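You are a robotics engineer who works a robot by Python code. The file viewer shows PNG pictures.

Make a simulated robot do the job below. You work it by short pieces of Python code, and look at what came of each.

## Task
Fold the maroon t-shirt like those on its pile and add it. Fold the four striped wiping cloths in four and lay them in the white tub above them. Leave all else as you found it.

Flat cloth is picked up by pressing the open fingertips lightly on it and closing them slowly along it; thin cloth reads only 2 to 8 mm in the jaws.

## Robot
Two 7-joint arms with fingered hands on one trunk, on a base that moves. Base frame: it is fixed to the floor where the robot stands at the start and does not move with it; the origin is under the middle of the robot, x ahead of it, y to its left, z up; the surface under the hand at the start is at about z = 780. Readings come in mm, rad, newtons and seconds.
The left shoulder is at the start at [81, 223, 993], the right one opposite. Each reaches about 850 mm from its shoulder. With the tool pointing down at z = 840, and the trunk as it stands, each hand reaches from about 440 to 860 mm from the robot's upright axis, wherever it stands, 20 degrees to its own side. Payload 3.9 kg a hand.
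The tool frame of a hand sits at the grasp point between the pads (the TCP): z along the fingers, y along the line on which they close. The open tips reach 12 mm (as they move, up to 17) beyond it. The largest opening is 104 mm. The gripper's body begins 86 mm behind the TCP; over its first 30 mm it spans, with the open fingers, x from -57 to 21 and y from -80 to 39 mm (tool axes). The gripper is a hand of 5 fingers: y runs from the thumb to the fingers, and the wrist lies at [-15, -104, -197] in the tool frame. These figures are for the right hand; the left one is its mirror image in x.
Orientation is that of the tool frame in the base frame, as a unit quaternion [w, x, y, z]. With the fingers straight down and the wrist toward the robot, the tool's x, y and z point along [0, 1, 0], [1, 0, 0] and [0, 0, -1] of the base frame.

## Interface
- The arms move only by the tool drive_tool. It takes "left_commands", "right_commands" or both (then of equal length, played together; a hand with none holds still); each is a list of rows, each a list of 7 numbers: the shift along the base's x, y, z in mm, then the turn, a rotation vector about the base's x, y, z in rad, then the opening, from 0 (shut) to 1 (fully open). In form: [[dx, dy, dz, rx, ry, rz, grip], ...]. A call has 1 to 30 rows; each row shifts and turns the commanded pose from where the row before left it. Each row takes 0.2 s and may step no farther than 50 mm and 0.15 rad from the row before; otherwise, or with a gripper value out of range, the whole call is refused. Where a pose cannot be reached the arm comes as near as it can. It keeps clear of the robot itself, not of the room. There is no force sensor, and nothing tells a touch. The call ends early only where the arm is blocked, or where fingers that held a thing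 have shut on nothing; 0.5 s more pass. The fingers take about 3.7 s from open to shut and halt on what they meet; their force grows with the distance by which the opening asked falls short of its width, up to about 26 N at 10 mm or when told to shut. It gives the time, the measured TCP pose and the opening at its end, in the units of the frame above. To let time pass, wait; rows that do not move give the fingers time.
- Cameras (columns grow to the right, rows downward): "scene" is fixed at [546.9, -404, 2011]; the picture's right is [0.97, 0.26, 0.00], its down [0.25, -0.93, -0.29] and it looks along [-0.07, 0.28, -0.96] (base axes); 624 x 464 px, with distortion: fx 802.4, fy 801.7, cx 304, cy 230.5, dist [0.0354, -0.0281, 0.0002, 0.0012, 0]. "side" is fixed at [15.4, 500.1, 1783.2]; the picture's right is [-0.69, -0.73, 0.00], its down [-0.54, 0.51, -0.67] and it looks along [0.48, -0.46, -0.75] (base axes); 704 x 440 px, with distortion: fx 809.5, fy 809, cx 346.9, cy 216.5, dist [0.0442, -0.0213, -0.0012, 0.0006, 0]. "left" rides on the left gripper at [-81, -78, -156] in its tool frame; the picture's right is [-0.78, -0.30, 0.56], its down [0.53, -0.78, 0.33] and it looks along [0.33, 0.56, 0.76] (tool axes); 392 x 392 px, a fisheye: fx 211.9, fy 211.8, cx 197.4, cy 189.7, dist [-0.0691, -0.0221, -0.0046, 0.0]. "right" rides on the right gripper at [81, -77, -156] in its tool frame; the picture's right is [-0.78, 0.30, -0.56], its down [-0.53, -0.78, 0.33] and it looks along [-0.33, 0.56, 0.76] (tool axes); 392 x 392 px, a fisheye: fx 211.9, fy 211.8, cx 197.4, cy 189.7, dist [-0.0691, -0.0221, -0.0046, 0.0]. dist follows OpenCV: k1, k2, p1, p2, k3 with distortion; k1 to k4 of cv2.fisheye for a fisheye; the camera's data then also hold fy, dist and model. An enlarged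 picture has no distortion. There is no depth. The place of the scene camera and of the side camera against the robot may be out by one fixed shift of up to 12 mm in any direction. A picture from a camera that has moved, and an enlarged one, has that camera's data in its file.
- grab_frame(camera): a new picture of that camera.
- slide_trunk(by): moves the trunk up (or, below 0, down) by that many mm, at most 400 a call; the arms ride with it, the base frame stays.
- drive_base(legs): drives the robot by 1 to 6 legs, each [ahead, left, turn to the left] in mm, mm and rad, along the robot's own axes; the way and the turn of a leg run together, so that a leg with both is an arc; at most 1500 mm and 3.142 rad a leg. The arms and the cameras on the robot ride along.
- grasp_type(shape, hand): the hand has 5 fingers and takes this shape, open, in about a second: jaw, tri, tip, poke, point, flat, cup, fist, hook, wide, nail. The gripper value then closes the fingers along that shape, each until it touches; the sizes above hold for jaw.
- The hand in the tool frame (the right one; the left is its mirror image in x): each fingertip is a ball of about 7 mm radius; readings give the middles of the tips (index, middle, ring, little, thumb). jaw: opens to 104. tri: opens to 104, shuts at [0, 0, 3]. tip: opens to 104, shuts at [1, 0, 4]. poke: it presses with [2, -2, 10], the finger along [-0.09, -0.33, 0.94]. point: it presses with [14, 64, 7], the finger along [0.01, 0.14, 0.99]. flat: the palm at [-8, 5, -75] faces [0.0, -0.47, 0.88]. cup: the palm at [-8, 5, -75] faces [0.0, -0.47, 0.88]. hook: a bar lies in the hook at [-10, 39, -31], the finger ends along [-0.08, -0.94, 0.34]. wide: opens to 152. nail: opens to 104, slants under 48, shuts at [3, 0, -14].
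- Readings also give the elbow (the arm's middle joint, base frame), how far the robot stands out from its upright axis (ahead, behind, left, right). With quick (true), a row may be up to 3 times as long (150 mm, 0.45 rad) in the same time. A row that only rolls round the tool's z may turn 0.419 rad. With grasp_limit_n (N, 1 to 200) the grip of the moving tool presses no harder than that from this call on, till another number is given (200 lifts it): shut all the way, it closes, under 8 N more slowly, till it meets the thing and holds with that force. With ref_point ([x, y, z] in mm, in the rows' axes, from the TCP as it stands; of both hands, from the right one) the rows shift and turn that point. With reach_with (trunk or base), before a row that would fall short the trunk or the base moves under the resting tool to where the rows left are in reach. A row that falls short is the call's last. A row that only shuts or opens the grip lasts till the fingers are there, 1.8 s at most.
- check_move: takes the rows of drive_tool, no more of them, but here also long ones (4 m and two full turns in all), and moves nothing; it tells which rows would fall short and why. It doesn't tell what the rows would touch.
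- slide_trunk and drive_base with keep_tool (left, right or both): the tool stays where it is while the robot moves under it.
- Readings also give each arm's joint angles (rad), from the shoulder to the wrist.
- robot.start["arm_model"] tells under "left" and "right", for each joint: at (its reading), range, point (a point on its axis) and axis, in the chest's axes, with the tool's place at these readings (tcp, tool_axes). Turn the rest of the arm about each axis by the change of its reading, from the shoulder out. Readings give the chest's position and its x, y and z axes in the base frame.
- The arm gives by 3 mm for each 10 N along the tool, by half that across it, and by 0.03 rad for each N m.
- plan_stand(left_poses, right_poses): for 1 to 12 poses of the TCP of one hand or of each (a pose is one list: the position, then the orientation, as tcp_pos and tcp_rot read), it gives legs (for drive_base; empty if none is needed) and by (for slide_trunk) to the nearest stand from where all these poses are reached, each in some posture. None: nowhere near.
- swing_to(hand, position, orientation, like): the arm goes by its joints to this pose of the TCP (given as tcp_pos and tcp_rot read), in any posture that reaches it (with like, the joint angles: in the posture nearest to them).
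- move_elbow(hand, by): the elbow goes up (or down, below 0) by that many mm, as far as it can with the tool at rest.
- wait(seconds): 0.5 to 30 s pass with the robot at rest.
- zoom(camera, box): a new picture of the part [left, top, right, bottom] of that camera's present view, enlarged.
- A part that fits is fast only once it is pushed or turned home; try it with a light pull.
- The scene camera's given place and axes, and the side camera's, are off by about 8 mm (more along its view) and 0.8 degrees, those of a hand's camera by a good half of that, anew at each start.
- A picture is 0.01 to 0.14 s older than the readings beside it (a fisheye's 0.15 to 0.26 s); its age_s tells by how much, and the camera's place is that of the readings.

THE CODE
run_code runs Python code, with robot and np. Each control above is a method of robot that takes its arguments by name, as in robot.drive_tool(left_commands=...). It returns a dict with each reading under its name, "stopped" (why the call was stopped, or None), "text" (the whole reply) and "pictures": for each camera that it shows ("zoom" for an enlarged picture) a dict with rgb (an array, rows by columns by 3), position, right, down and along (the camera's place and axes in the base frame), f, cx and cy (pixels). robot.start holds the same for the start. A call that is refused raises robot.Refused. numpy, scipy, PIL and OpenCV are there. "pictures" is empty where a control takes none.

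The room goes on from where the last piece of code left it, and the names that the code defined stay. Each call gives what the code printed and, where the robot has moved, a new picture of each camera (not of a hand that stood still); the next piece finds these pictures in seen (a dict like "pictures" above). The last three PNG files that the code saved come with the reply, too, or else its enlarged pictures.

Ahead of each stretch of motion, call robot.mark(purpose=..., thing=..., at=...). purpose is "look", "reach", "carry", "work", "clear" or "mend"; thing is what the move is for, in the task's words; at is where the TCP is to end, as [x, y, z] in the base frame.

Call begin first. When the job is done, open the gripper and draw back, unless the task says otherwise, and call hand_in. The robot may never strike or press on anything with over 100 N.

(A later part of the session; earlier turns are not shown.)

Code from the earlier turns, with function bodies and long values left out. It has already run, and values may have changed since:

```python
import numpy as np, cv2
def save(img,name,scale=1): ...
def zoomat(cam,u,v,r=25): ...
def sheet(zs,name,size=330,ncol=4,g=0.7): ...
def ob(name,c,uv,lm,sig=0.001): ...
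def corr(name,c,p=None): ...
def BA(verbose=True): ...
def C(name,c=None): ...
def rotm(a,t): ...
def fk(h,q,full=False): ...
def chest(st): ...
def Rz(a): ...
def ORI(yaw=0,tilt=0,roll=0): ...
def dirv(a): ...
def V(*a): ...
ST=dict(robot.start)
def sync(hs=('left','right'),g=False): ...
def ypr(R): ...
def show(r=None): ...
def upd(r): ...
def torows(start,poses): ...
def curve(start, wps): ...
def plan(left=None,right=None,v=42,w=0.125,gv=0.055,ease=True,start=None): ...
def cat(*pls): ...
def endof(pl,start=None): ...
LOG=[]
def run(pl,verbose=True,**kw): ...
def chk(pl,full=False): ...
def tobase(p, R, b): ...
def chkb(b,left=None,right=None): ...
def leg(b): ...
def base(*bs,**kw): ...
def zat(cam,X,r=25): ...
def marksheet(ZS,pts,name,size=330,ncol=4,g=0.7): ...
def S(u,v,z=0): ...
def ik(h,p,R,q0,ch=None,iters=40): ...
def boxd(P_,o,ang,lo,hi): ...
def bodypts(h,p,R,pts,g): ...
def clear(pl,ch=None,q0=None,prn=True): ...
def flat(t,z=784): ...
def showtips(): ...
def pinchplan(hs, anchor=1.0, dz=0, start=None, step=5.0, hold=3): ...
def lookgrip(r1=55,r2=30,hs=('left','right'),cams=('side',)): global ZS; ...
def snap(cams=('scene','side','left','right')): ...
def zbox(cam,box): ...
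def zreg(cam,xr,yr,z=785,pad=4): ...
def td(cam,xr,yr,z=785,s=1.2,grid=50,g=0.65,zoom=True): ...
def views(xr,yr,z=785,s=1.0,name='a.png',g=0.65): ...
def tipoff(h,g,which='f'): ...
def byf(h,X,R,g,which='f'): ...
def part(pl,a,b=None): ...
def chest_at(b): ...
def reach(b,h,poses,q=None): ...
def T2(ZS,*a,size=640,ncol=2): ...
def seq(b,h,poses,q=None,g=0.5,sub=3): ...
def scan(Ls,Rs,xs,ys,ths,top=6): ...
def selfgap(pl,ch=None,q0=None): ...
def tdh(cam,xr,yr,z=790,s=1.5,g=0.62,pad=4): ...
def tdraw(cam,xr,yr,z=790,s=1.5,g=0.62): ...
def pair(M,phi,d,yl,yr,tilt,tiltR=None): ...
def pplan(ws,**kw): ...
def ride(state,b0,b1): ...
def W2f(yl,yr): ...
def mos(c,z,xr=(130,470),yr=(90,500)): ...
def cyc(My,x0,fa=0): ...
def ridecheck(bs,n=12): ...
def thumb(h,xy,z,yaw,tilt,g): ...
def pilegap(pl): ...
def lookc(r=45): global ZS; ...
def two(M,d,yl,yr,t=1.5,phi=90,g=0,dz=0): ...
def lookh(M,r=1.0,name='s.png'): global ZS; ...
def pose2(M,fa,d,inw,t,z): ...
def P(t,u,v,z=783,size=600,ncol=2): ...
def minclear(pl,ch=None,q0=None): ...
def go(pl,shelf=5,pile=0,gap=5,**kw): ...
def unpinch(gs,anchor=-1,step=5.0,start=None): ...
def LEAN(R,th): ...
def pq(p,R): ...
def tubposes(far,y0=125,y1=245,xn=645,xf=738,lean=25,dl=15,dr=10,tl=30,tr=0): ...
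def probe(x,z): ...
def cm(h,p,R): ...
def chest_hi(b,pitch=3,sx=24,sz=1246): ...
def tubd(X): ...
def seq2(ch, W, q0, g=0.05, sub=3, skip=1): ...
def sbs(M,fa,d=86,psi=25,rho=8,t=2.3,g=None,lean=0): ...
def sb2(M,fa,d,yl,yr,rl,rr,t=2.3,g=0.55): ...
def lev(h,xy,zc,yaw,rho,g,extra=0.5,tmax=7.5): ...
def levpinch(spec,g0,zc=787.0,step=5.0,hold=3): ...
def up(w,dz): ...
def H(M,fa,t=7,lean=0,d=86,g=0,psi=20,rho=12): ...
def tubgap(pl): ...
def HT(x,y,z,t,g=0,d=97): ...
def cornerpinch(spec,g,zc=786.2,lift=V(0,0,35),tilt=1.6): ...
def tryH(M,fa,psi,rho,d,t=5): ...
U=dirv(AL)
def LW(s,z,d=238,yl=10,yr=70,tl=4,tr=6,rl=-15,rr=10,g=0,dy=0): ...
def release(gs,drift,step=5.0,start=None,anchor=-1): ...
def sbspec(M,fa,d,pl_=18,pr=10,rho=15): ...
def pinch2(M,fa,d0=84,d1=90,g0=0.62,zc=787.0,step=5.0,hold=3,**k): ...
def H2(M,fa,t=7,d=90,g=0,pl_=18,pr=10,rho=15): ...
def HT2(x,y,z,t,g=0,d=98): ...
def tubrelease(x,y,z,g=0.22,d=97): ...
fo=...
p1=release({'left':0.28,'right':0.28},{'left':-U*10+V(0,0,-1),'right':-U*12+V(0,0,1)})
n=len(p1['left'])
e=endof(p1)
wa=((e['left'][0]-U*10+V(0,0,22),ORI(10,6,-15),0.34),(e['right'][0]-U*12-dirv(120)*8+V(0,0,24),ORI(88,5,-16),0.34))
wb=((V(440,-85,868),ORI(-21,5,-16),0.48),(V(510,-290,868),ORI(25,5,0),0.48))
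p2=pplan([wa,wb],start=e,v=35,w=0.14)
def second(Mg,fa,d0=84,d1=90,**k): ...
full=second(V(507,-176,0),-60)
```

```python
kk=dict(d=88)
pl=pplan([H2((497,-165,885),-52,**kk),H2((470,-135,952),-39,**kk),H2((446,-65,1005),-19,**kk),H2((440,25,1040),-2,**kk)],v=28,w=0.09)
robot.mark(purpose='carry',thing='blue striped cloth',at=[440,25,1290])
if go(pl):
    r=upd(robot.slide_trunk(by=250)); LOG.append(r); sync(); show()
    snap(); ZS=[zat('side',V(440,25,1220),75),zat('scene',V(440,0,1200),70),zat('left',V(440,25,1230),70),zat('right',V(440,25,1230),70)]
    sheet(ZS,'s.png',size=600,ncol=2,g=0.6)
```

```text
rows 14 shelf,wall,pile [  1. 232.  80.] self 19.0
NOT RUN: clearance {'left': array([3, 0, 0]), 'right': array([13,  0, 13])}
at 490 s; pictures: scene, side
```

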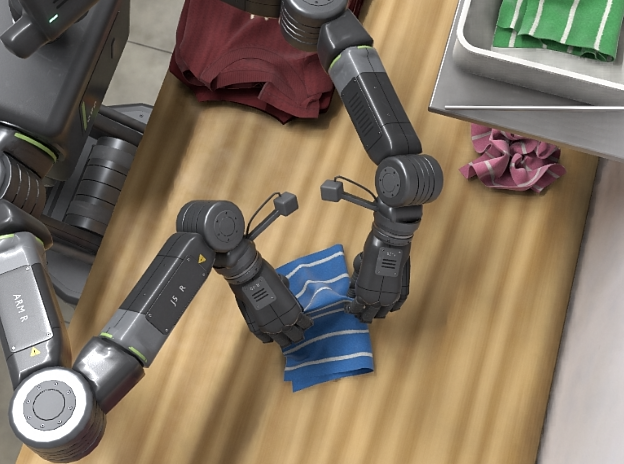

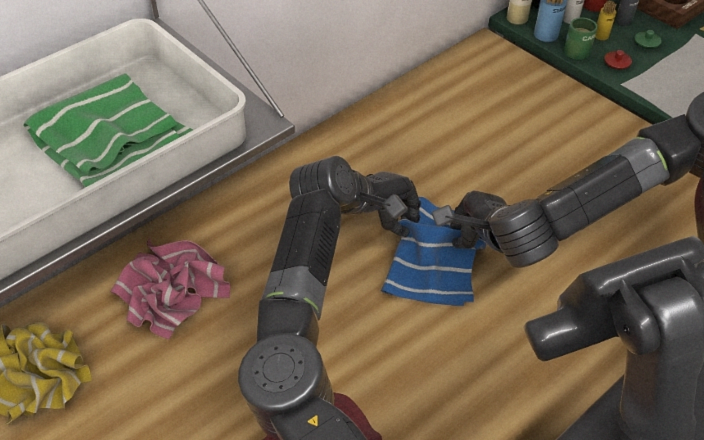

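```python
pl=pplan([H2((498,-182,885),-50,**kk),H2((470,-165,952),-33,**kk),H2((446,-80,1005),-14,**kk),H2((440,25,1040),-2,**kk)],v=28,w=0.09)
if go(pl,shelf=12):
    r=upd(robot.slide_trunk(by=250)); LOG.append(r); sync(); show()
    snap(); ZS=[zat('side',V(440,25,1220),75),zat('scene',V(440,0,1200),70),zat('left',V(440,25,1230),70),zat('right',V(440,25,1230),70)]
    sheet(ZS,'s.png',size=600,ncol=2,g=0.6)
```

```text
rows 15 shelf,wall,pile [ 14. 233.  81.] self 16.0
t 493.5 stopped None base [-22.0, 53.9, -0.043] chest [18.0, 56.0, 1009.2]
  left [442.5, 69.3, 1037.7] [-20.1   7.  -15.1] w 4.7 cmd [ 441.5   69.  1040. ] elb [272.0, 466.0, 1171.0] q [2.527, 0.707, -1.662, 2.037, 1.644, -1.086, 1.225]
  right [440.0, -16.4, 1038.3] [ 8.2  6.8 14.9] w 7.8 cmd [ 438.5  -19.  1040. ] elb [239.0, -384.0, 1154.0] q [2.454, 0.744, -1.553, 2.072, 1.566, -1.236, 1.332]
t 497.5 stopped None base [-22.0, 53.9, -0.043] chest [-50.0, 59.0, 1268.1]
  left [442.8, 68.9, 1287.2] [-20.2   6.8 -15.1] w 1.2 cmd [ 442.8   68.9 1287.2] elb [281.0, 436.0, 1322.0] q [1.733, 0.592, -1.134, 1.85, 1.346, -1.408, 1.042]
  right [440.6, -17.1, 1286.3] [ 8.3  6.8 14.7] w 7.1 cmd [ 440.6  -17.1 1286.3] elb [244.0, -352.0, 1315.0] q [1.703, 0.616, -1.087, 1.897, 1.276, -1.504, 1.133]
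at 498 s; pictures: scene, right, left, side, s.png
```

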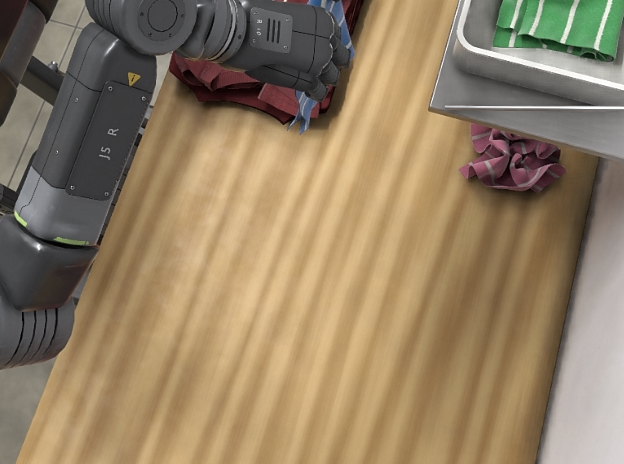

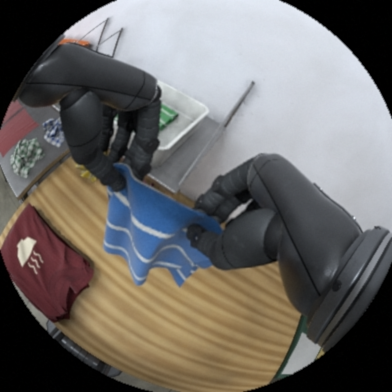

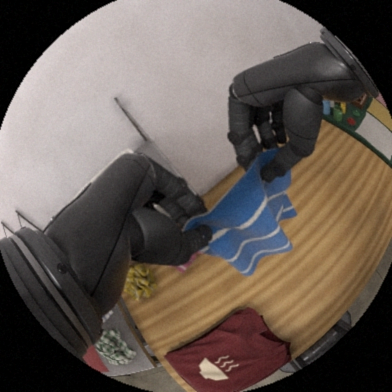

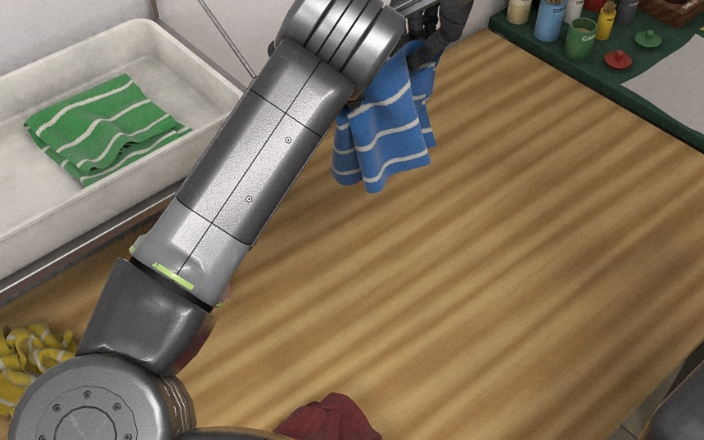

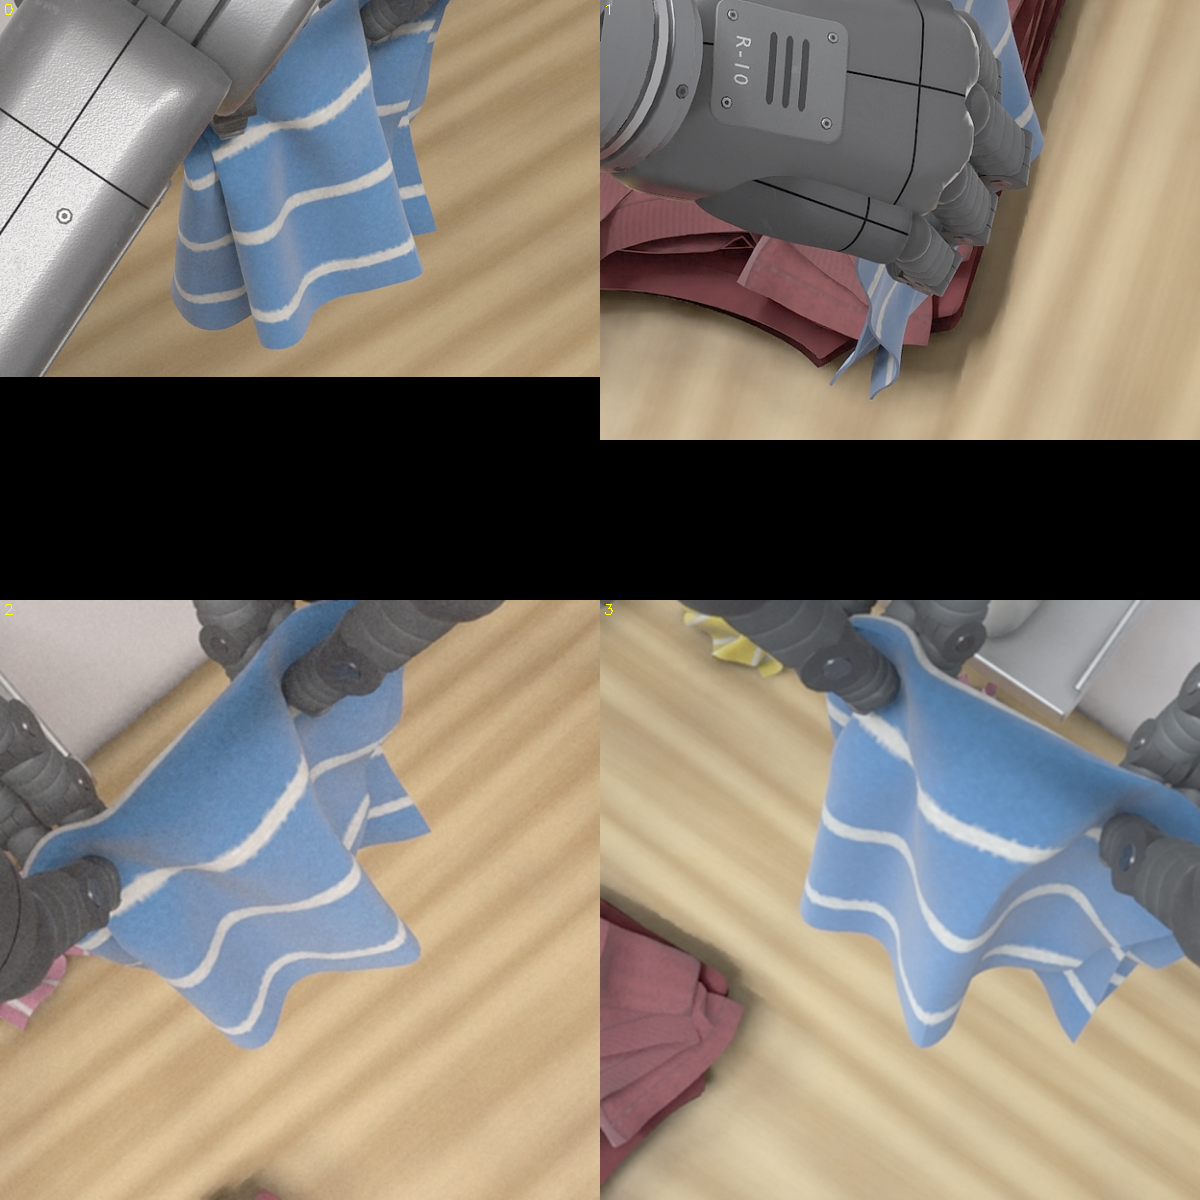

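```python
print({k:v for k,v in ST.items() if 'stand' in k or 'out' in k})
def tubpath(y,zf=1170,d=88,xf=742): return [HT2(565,y-4,1290,6,d=d),HT2(615,y,1284,6,d=d),HT2(668,y+1,1262+(zf-1170)*0.5,5,d=d),HT2(714,y,1224+(zf-1170)*0.8,3,d=d),HT2(xf,y,zf,1,d=d)]
ws=tubpath(338)
for bb in [(68,200,0),(80,200,0.05),(90,200,0.1),(90,190,0.15),(100,180,0.2),(80,190,0.2),(110,170,0.25)]:
    print(bb,[seq(bb,h,[w[i][:2] for w in ws],sub=2)[:3] for i,h in enumerate(('left','right'))])
```

```text
{'stands out': [520.0, 310.0, 460.0, 470.0], "left joints allow a turn about the tool's z of": [3.491, -2.618], "right joints allow a turn about the tool's z of": [2.443, -3.665], 'right hand out of reach, approached as far as the arm can': 'row 6 (row 6: joint 4 at its end (1 is at the shoulder); short by 6.0 mm and 0.0 rad)'}
(68, 200, 0) [(0.4, 4, 0), (0.07, 4, 0)]
(80, 200, 0.05) [(0.41, 4, 0), (0.33, 4, 0)]
(90, 200, 0.1) [(0.4, 4, 0), (0.42, 6, 0)]
(90, 190, 0.15) [(0.28, 4, 0), (0.39, 6, 0)]
(100, 180, 0.2) [(0.25, 4, 0), (0.35, 6, 0)]
(80, 190, 0.2) [(-0.02, 4, 0), (0.38, 6, 0)]
(110, 170, 0.25) [(0.22, 4, 0), (0.31, 6, 0)]
at 498 s; pictures: none, as the robot has not moved
```

```python
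for bb in [(75,186,0.04),(78,184,0.07),(80,182,0.09),(72,184,0.09)]:
    print(bb,[seq(bb,h,[w[i][:2] for w in ws],sub=2)[:3] for i,h in enumerate(('left','right'))])
ridecheck([(78,184,0.07)])
print(robot.start['text'][:1500])
```

```text
(75, 186, 0.04) [(0.37, 4, 0), (0.19, 4, 0)]
(78, 184, 0.07) [(0.34, 4, 0), (0.28, 4, 0)]
(80, 182, 0.09) [(0.31, 4, 0), (0.34, 4, 0)]
(72, 184, 0.09) [(0.23, 4, 0), (0.27, 4, 0)]
shelf clearance [78. 73.] {'left': (array([ 538.,  251., 1287.]), array([-13.7,   6.8, -15.1])), 'right': (array([ 546.,  166., 1286.]), array([14.8,  6.8, 14.7]))}
t: 0.0
left_tcp_pos: [577.2, 179.9, 1015.3]
left_tcp_rot: [-0.001, 0.707, 0.707, -0.001]
left_gripper_width: 103.8
left_shape: jaw
left_fingertips: [[-5.6, 57.5, 3.5], [10.6, 59.1, 3.6], [28.4, 59.8, -0.3], [43.0, 56.8, -18.6], [0.1, -59.3, 2.2]]
left_joint angles: [2.066, 0.7, -1.185, 1.689, 1.279, -1.717, 0.909]
left_elbow: [334.0, 420.0, 1064.0]
right_tcp_pos: [555.9, -222.8, 953.5]
right_tcp_rot: [-0.001, 0.707, 0.707, -0.001]
right_gripper_width: 103.8
right_shape: jaw
right_fingertips: [[5.8, 58.2, 3.0], [-10.6, 59.0, 4.3], [-27.6, 58.7, 0.1], [-42.8, 57.1, -19.9], [0.3, -58.4, 1.6]]
right_joint angles: [1.815, 0.857, -1.026, 1.892, -1.955, 1.714, -2.25]
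right_elbow: [308.0, -459.9, 1002.0]
trunk travel left (down, up): [-125.0, 266.0]
robot x, y, heading: [0.1, 2.4, 0.003]
stands out: [650.0, 440.0, 500.0, 540.0]
chest position: [44.8, -0.2, 1002.0]
chest axes: [[0.968, 0.0001, -0.2509], [0.0, 1.0, 0.0002], [0.2509, -0.0002, 0.968]]
at 498 s; pictures: none, as the robot has not moved
```

```python
robot.mark(purpose='carry',thing='blue striped cloth',at=[742,338,1172])
r=base((78,184,0.07))
if not r['stopped']:
    pl=pplan([HT2(556,300,1292,6,d=88),HT2(580,335,1290,6,d=88)],v=28)
    if go(pl):
        snap(); ZS=[zat('left',V(700,400,1170),95),zat('right',V(700,420,1170),70)]
        pts=[(x,450,1200) for x in range(620,820,40)]+[(x,440,1143) for x in range(620,820,40)]
        marksheet(ZS,pts,'s.png',size=760,ncol=2,g=0.9)
```

```text
t 500.6 stopped None base [78.4, 183.1, 0.072] chest [51.2, 185.1, 1268.1]
  left [539.1, 249.8, 1287.6] [-13.8   6.8 -14.9] w 0.0 cmd [ 539.1  249.8 1287.6] elb [338.0, 596.0, 1323.0] q [1.737, 0.592, -1.134, 1.854, 1.346, -1.41, 1.044]
  right [547.0, 164.2, 1287.3] [14.6  6.8 14.7] w 7.1 cmd [ 547.   164.2 1287.3] elb [389.0, -191.0, 1315.0] q [1.707, 0.616, -1.087, 1.895, 1.278, -1.504, 1.134]
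rows 6 shelf,wall,pile [136. 256. 377.] self 6.0
t 502.8 stopped None base [78.3, 182.9, 0.072] chest [51.5, 186.5, 1268.4]
  left [581.4, 379.4, 1289.4] [-17.2   6.1 -13.9] w 0.0 cmd [ 581.5  379.  1290. ] elb [297.0, 648.0, 1299.0] q [1.656, 0.799, -1.042, 1.66, 1.504, -1.388, 0.574]
  right [578.0, 292.4, 1289.8] [ 8.   5.9 13.9] w 7.1 cmd [ 578.5  291.  1290. ] elb [422.0, -63.0, 1346.0] q [1.791, 0.209, -1.215, 1.553, 1.122, -1.536, 1.3]
at 503 s; pictures: scene, right, left, side, s.png
```

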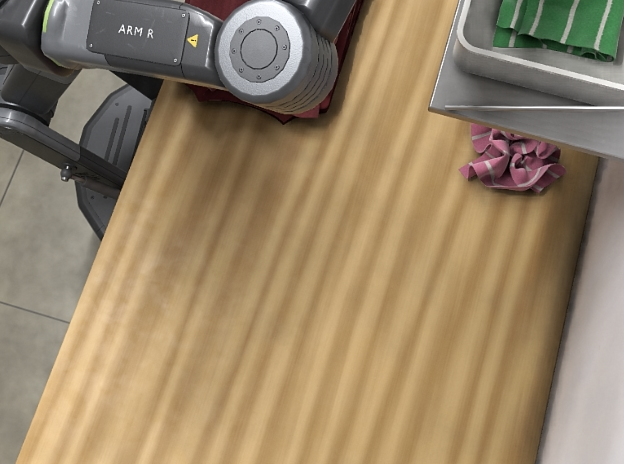

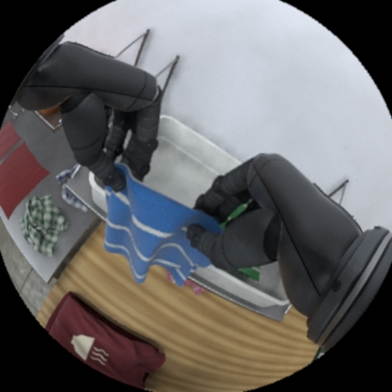

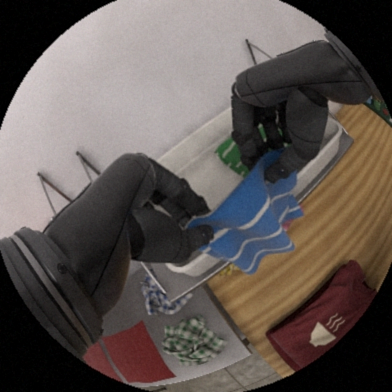

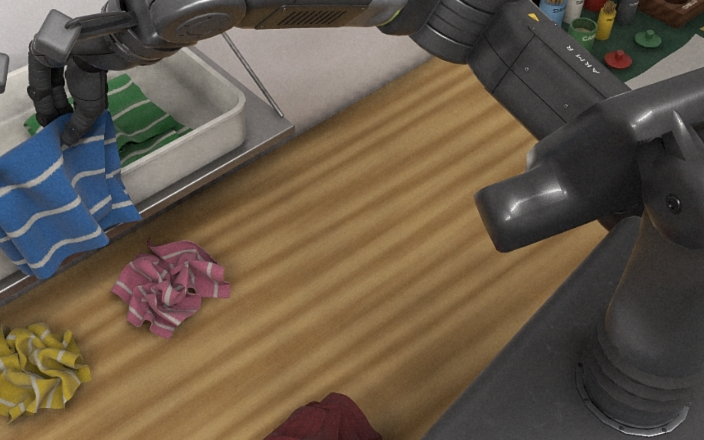

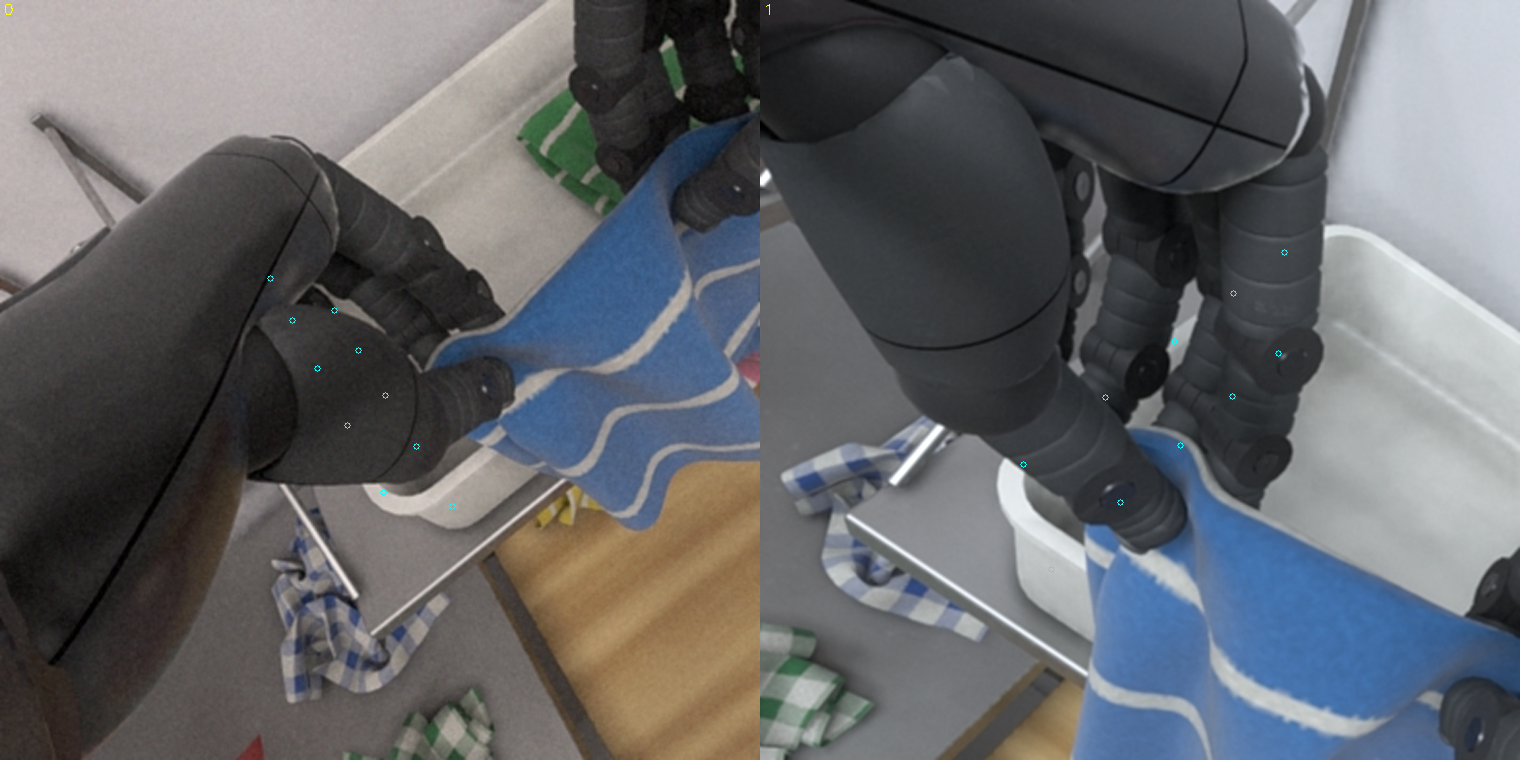

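```python
def leftgap(pl):
    d=[]
    for p,R,g in pl['left']:
        X,r=bodypts('left',p,R,[p]*7,g); X,r=X[:17],r[:17]
        wy=443-(X[:,0]-620)*0.038
        d.append(np.where(X[:,0]>590,np.hypot(np.maximum(wy-X[:,1],0),np.maximum(X[:,2]-1200,0))-r,99).min())
    return round(float(min(d)),1)
ws=tubpath(333,zf=1176,d=88,xf=744)[1:]
pl=pplan(ws,v=20); print(tubgap(pl),leftgap(pl),selfgap(pl).min())
if leftgap(pl)>=3 and min(t[0] for t in tubgap(pl))>=5 and go(pl,shelf=-200,gap=-1):
    snap(); X=V(690,333,1150); ZS=[zat('side',X,110),zat('left',X,85),zat('right',X,85)]
    sheet(ZS,'s.png',size=640,ncol=3,g=0.75)
```

```text
[(23, 11), (25, 11)] 9.0 -0.0
rows 12 shelf,wall,pile [ 21.  89. 368.] self -0.0
t 506.1 stopped None base [78.3, 182.9, 0.072] chest [53.1, 186.4, 1268.2]
  left [746.2, 377.7, 1174.9] [-17.1   1.1 -14. ] w 0.0 cmd [ 745.5  377.  1176. ] elb [376.0, 538.0, 1276.0] q [1.567, 0.389, -1.131, 0.824, 1.452, -1.208, 0.091]
  right [742.6, 291.1, 1175.1] [ 8.3  0.8 13.8] w 7.1 cmd [ 742.5  289.  1176. ] elb [428.0, 9.0, 1293.0] q [1.625, -0.009, -1.264, 0.77, 1.119, -1.171, 0.785]
at 506 s; pictures: scene, right, left, side, s.png
```

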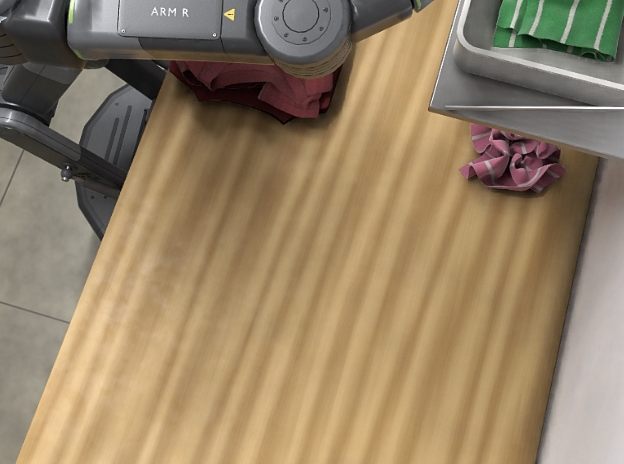

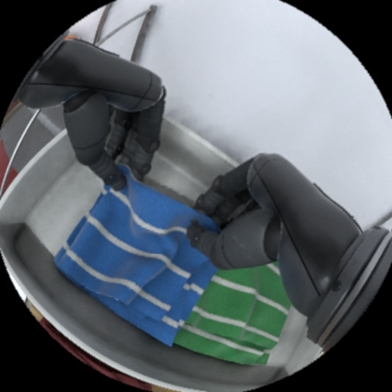

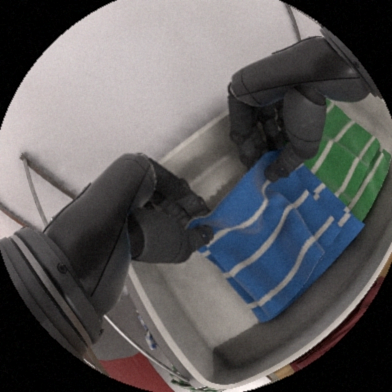

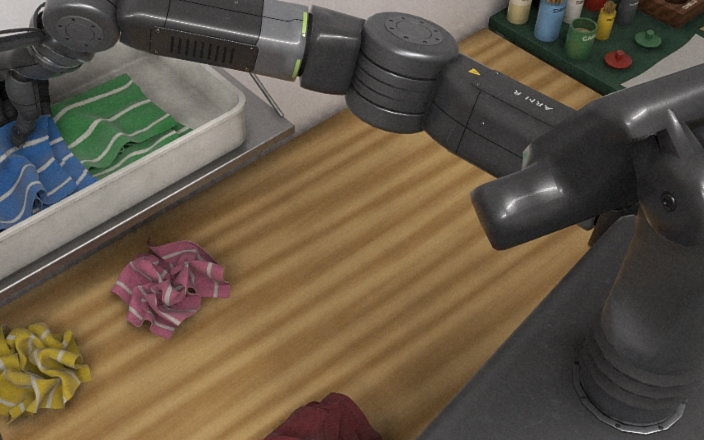

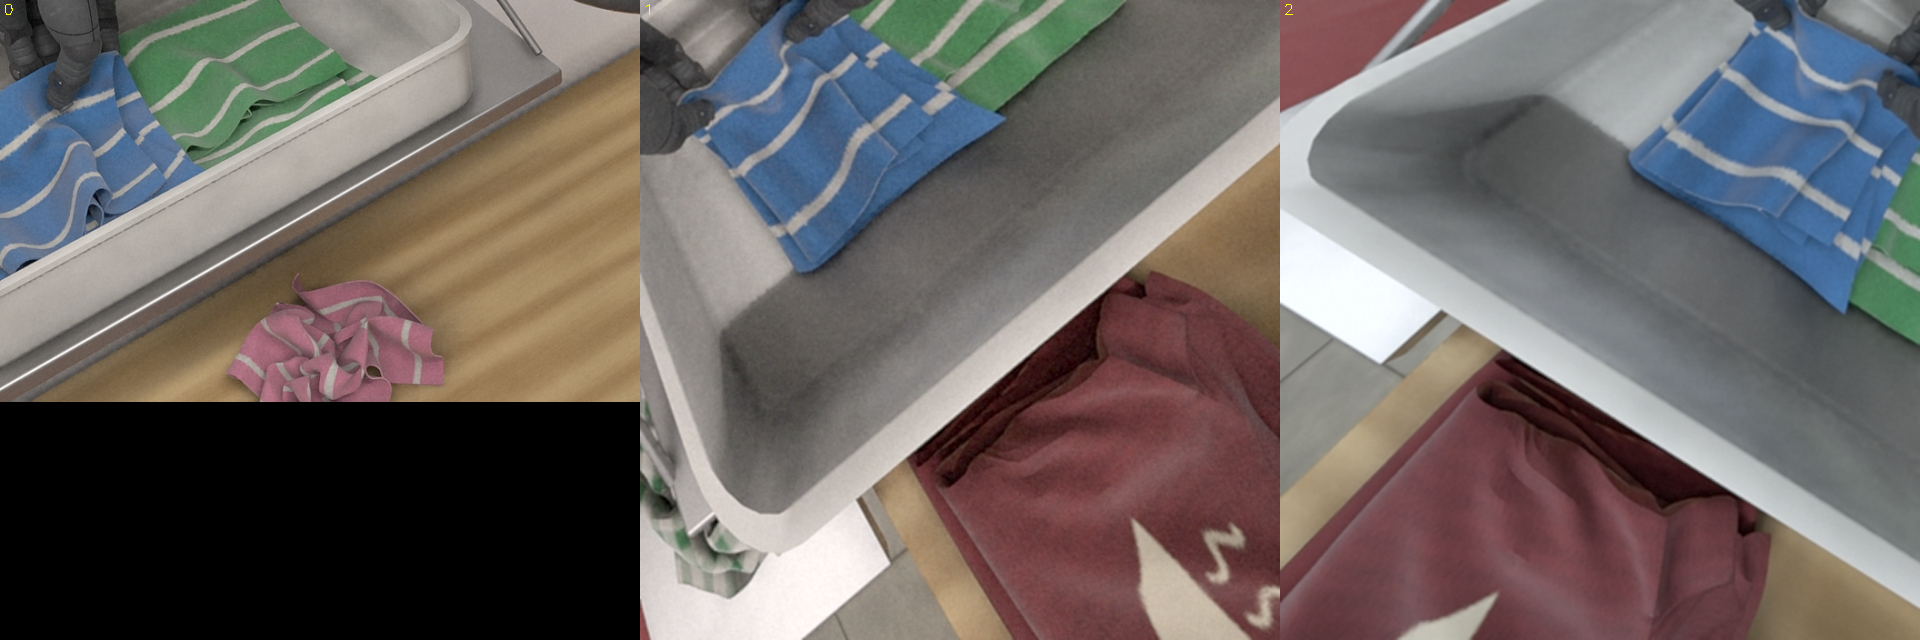

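```python
pl=tubrelease(742,333,1175,d=92)
e=endof(pl)
print(tubgap(pl),leftgap(pl),selfgap(pl).min())
pl=cat(pl,pplan([H2((690,325,1262),-2,t=5,d=120,g=0.25,pl_=15,pr=12,rho=14)],start=e,v=30))
print(tubgap(pl),leftgap(pl),selfgap(pl).min())
if leftgap(pl)>=2 and min(t[0] for t in tubgap(pl))>=3:
    robot.mark(purpose='clear',thing='blue striped cloth',at=[690,325,1262])
    if go(pl,shelf=-200,gap=2):
        snap(); X=V(700,320,1150); ZS=[zat('side',X,90),zat('left',X,70),zat('right',X,70)]
        sheet(ZS,'s.png',size=640,ncol=3,g=0.75)
```

```text
[(11, 4), (12, 5)] 7.3 4.0
[(11, 4), (12, 5)] 7.3 4.0
rows 14 shelf,wall,pile [ 20.  67. 367.] self 4.0
t 510.0 stopped None base [78.3, 182.9, 0.072] chest [52.2, 186.0, 1268.0]
  left [691.9, 384.4, 1262.0] [-17.2   5.  -14. ] w 26.4 cmd [ 692.1  385.  1262. ] elb [347.0, 589.0, 1302.0] q [1.658, 0.564, -1.11, 1.152, 1.48, -1.295, 0.278]
  right [687.6, 264.6, 1262.0] [10.   4.9 13.9] w 24.8 cmd [ 687.9  265.  1262. ] elb [422.0, -61.0, 1347.0] q [1.803, 0.204, -1.37, 1.168, 1.25, -1.25, 0.972]
at 510 s; pictures: scene, right, left, side, s.png
```

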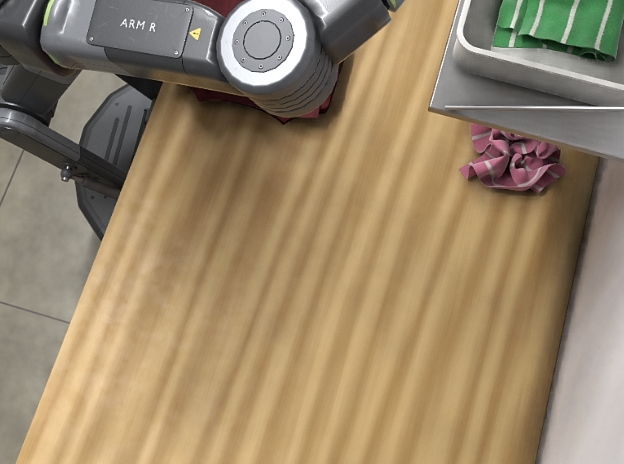

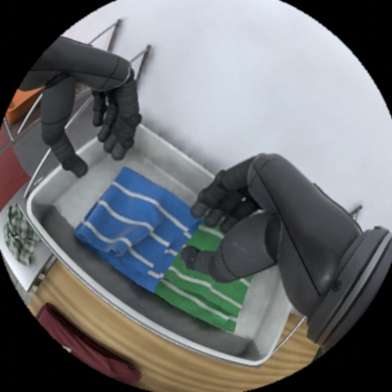

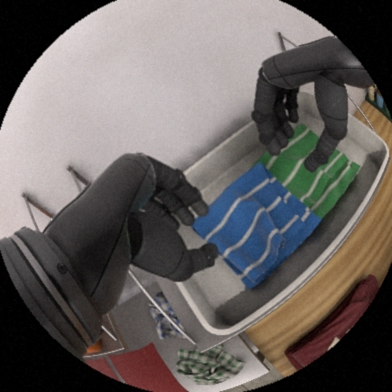

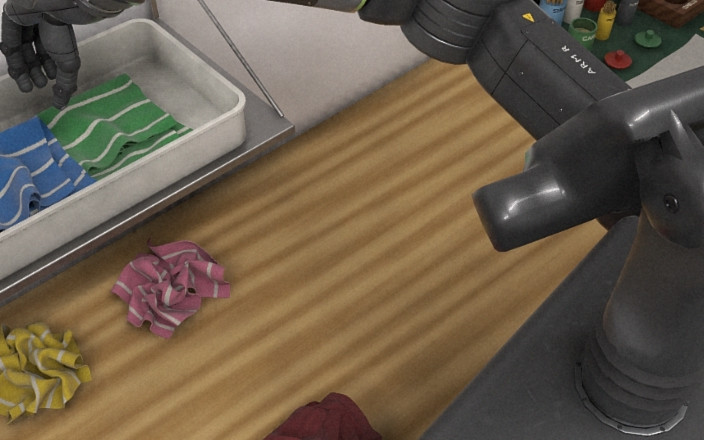

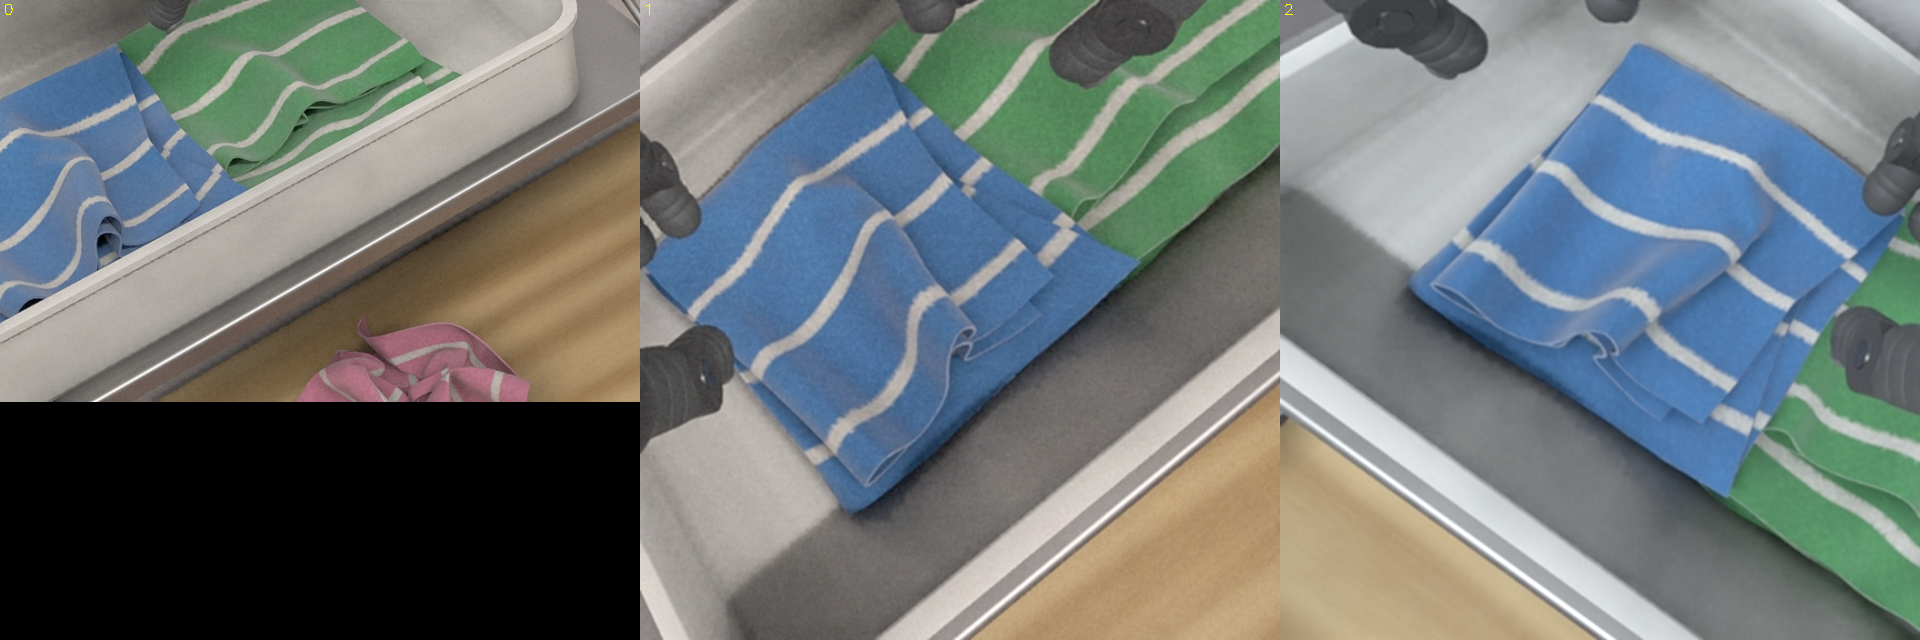

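```python
k=dict(size=640,ncol=3)
for n,a in [('crest tail',((0,108,217),(1,966,327),(2,1612,345))),('top corner',((0,198,212),(1,1051,269),(2,1706,423))),('2nd corner',((1,1040,319),(2,1664,419))),('under corner',((1,1140,261),(2,1729,497))),
  ('crest s1',((0,95,199),(1,928,293),(2,1637,297))),('crest s2',((0,82,158),(1,878,215),(2,1725,243))),('crest s3',((0,18,130),(1,803,183),(2,1742,160))),('top left corner',((1,868,485),(2,1432,287))),('under left',((1,852,514),(2,1410,287))),('spine right',((0,119,46),(1,871,56))),('spine left',((1,647,270),(2,1637,43))),('s1 right end',((0,188,187),(1,1020,246),(2,1733,388)))]:
    print(n,T2(ZS,*a,**k))
```

```text
crest tail (array([ 653.6,  320.6, 1175.8]), [2.1, 1.0, 2.4])
top corner (array([ 655.3,  278. , 1149.2]), [3.3, 2.2, 2.4])
2nd corner (array([ 649. ,  290.2, 1137.1]), [0.2, 0.2])
under corner (array([ 637. ,  256.5, 1157.1]), [0.9, 0.9])
crest s1 (array([ 669.9,  321.4, 1176.3]), [0.8, 1.5, 1.4])
crest s2 (array([ 709.3,  309.1, 1166.7]), [0.5, 0.9, 0.9])
crest s3 (array([ 739. ,  323.4, 1175.6]), [0.8, 1.3, 0.8])
top left corner (array([ 640.1,  380.9, 1161.4]), [0.8, 0.8])
under left (array([ 639.6,  392.5, 1143.2]), [0.9, 0.9])
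spine right (array([ 775.5,  251.7, 1162.6]), [0.3, 0.3])
spine left (array([ 769.1,  398.6, 1157.8]), [1.3, 1.3])
s1 right end (array([ 669. ,  276.6, 1152.9]), [1.0, 1.0, 1.8])
at 510 s; pictures: none, as the robot has not moved
```

```python
def thumbR(h,xyz,R,g):
    o=7.3+52*g; return (np.asarray(xyz,float)-R@V(0,-o-1,3),R,g)
Lp=lev('left',(702,374),1154.5,-8,14,0.5)
RR=ORI(4,15,17); g=0.35
R0_=thumbR('right',(672,296,1154),RR,g); R1_=thumbR('right',(671,282,1154.5),RR,g); R2_=thumbR('right',(669,268,1158),RR,g)
pl=plan(left=[up(Lp,30),Lp,Lp,Lp,up(Lp,8),up(Lp,45)],right=[up(R0_,32),R0_,R1_,R2_,(R2_[0]+V(0,-4,14),RR,g),(R2_[0]+V(0,-4,45),RR,g)],v=[25,10,5,5,10,20],ease=False)
print(len(pl['left']),tubgap(pl),leftgap(pl),selfgap(pl).round(),chk(pl)[:300])
for h in pl:
    q=ST[h+'_joint angles']; p,R,g_=pl[h][9]; q,ep,er,pts=ik(h,p,R,q); X,r=bodypts(h,p,R,pts,g_); print(h,(tubd(X)[0]-r).round()[:17])
```

```text
17 [(26, 7), (15, 12)] 4.8 [24. 10.  1. -1.  0.  0.  1.  1.  3.  8. 12. 16. 20. 23. 25. 25. 26.] every row is in reach
left fingertips at the last pose, as now bent (base frame): [[722.0, 364.0, 1203.0], [724.0, 380.0, 1199.0], [728.0, 397.0, 1199.0], [730.0, 414.0, 1207.0], [683.0, 376.0, 1200.0]]
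right fingertips at the last pose, as now bent (base frame): [[714.0, 272.0, 1215.0], [716.0, 256
left [ 75.  71.  70.  54.  62.  58.  60.  90.  85.  85.  67.  67.  26.  38.  60. 108. 108.]
right [86. 81. 81. 61. 78. 71. 74. 94. 95. 92. 49. 48. 16. 19. 41. 95. 93.]
at 510 s; pictures: scene, side
```

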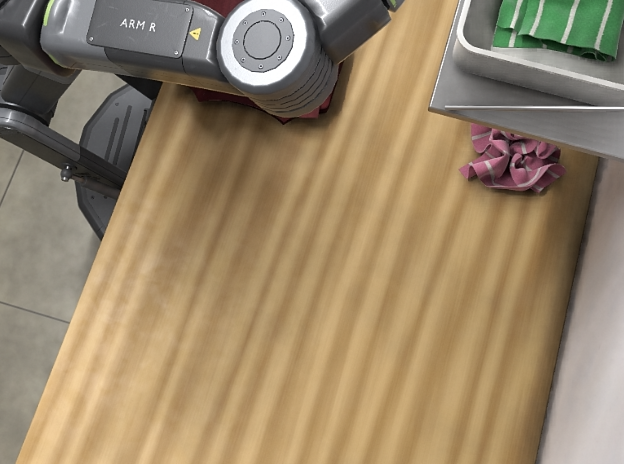

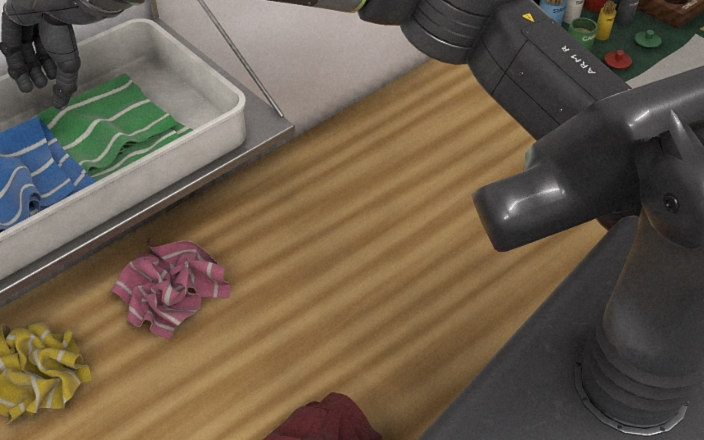

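```python
Lp=lev('left',(702,374),1154.5,-11,14,0.5); RR=ORI(4,15,20)
R0_=thumbR('right',(672,296,1154),RR,g); R1_=thumbR('right',(671,282,1154.5),RR,g); R2_=thumbR('right',(669,268,1158),RR,g)
pl=plan(left=[up(Lp,30),Lp,Lp,Lp,up(Lp,8),(Lp[0]+V(-8,0,75),Lp[1],0.4)],right=[up(R0_,32),R0_,R1_,R2_,(R2_[0]+V(0,-4,14),RR,g),(R2_[0]+V(-10,-25,75),RR,g)],v=[25,8,4,4,10,22],ease=False)
print(tubgap(pl),leftgap(pl))
if leftgap(pl)>=3:
    robot.mark(purpose='work',thing='blue striped cloth',at=[float(x) for x in R2_[0].round()])
    if go(pl,shelf=-200):
        snap(); X=V(700,320,1150); ZS=[zat('side',X,90),zat('left',X,75),zat('right',X,75)]
        sheet(ZS,'s.png',size=640,ncol=3,g=0.75)
```

```text
[(27, 8), (15, 15)] 7.1
rows 21 shelf,wall,pile [  6. 124. 360.] self 7.0
t 514.9 stopped None base [78.3, 182.9, 0.072] chest [52.4, 185.9, 1268.4]
  left [694.7, 372.6, 1234.3] [-10.9   3.5 -14. ] w 42.5 cmd [ 694.   374.  1234.2] elb [348.0, 589.0, 1292.0] q [1.623, 0.564, -1.15, 1.229, 1.382, -1.267, 0.459]
  right [683.9, 242.5, 1241.9] [ 3.7 14.9 20. ] w 36.9 cmd [ 683.9  243.7 1242.6] elb [416.0, -119.0, 1324.0] q [1.742, 0.386, -1.431, 1.503, 0.997, -1.119, 1.314]
at 515 s; pictures: scene, right, left, side, s.png
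```

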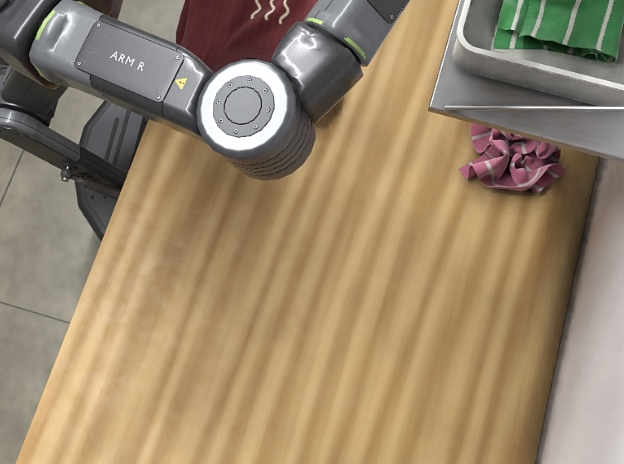

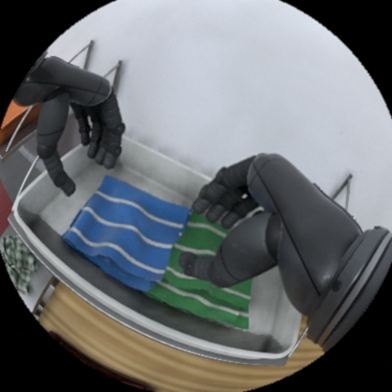

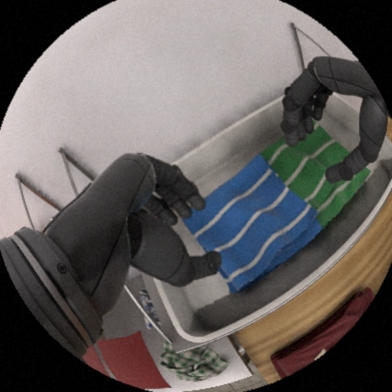

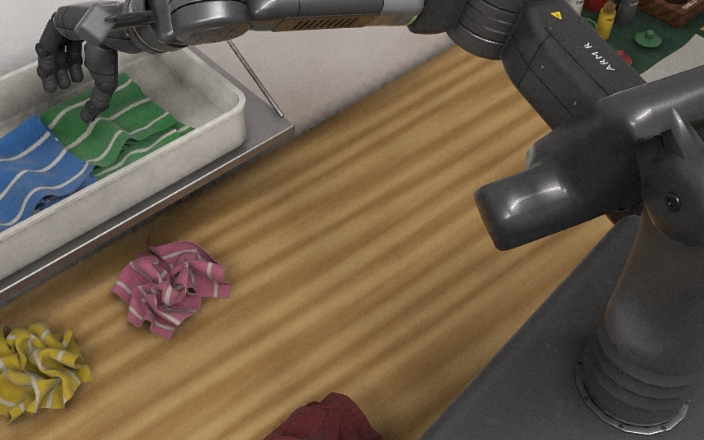

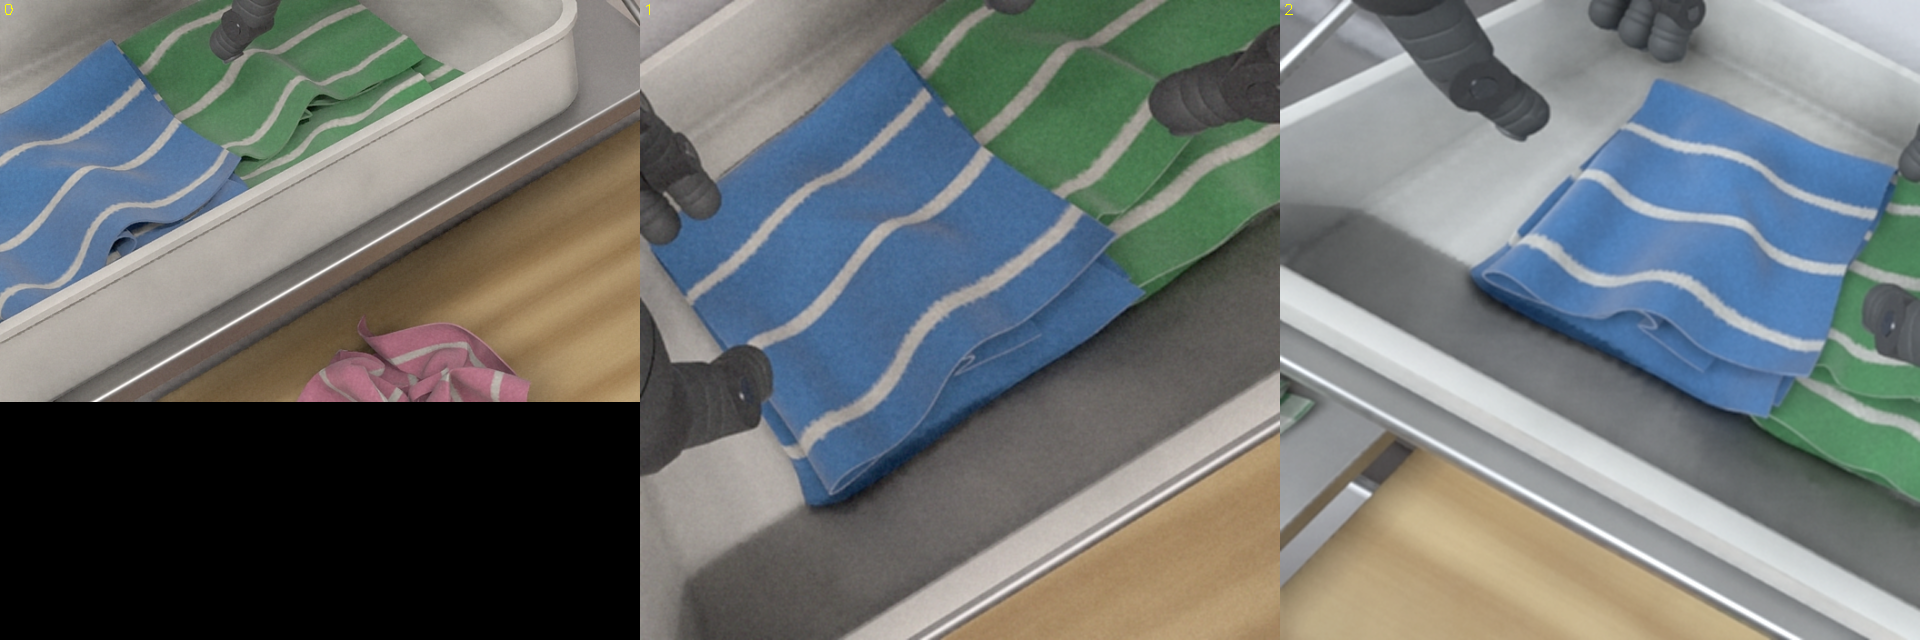

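```python
pl=plan(left=[(V(650,360,1280),ORI(-5,5,-10),0.3),(V(555,330,1262),ORI(5,5,-5),0.28)],right=[(V(640,180,1290),ORI(8,10,25),0.33),(V(560,-20,1275),ORI(10,4,35),0.3)],v=40)
robot.mark(purpose='reach',thing='pink striped cloth',at=[690,115,860])
if go(pl):
    ridecheck([(-24,55,-0.04)])
    r=base((-24,55,-0.04))
    if not r['stopped'] and ST['robot x, y, heading'][0]<0 and ST['left_tcp_pos'][0]<490:
        r=upd(robot.slide_trunk(by=-250)); LOG.append(r); sync(); show()
        snap(); X=V(735,165,800); ZS=[zat('left',X,36),zat('scene',V(735,140,800),55),zat('right',X,25),zat('side',X,66)]
        sheet(ZS,'s.png',size=760,ncol=2,g=0.6)
```

```text
rows 9 shelf,wall,pile [ 95. 146. 375.] self 65.0
t 517.9 stopped None base [78.3, 182.9, 0.072] chest [50.6, 184.0, 1267.8]
  left [555.4, 328.7, 1262.4] [ 5.   5.1 -5. ] w 29.4 cmd [ 555.  330. 1262.] elb [326.0, 610.0, 1330.0] q [1.775, 0.648, -1.229, 1.885, 1.194, -1.642, 1.208]
  right [560.1, -21.5, 1274.7] [ 9.9  4.1 34.7] w 31.6 cmd [ 560.  -20. 1275.] elb [253.0, -327.0, 1282.0] q [1.609, 1.22, -1.114, 1.841, 1.775, -1.127, 0.747]
shelf clearance [53. 83.] {'left': (array([ 466.,  148., 1262.]), array([-1.4,  5. , -5. ])), 'right': (array([ 432., -200., 1275.]), array([ 3.6,  4. , 35. ]))}
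t 519.9 stopped None base [-26.1, 59.9, -0.04] chest [-54.5, 57.2, 1267.8]
  left [462.7, 144.5, 1263.7] [-1.5  5.3 -4.9] w 29.4 cmd [ 462.7  144.5 1263.7] elb [268.0, 452.0, 1330.0] q [1.777, 0.648, -1.229, 1.887, 1.194, -1.642, 1.21]
  right [428.8, -203.9, 1275.1] [ 3.4  3.9 35.2] w 31.6 cmd [ 428.8 -203.9 1275.1] elb [91.0, -471.0, 1282.0] q [1.609, 1.22, -1.112, 1.838, 1.78, -1.129, 0.747]
t 523.6 stopped None base [-26.0, 60.0, -0.04] chest [15.4, 56.2, 1009.2]
  left [463.2, 146.8, 1014.3] [-1.5  5.2 -5. ] w 29.4 cmd [ 463.2  146.8 1014.3] elb [356.0, 425.0, 1018.0] q [1.826, 0.553, -0.845, 2.075, 1.148, -2.018, 1.257]
  right [429.4, -201.7, 1026.5] [ 3.3  3.8 35.1] w 31.6 cmd [ 429.4 -201.7 1026.5] elb [149.0, -476.0, 970.0] q [1.408, 1.216, -0.447, 2.032, 1.724, -1.386, 0.89]
at 524 s; pictures: scene, right, left, side, s.png
```

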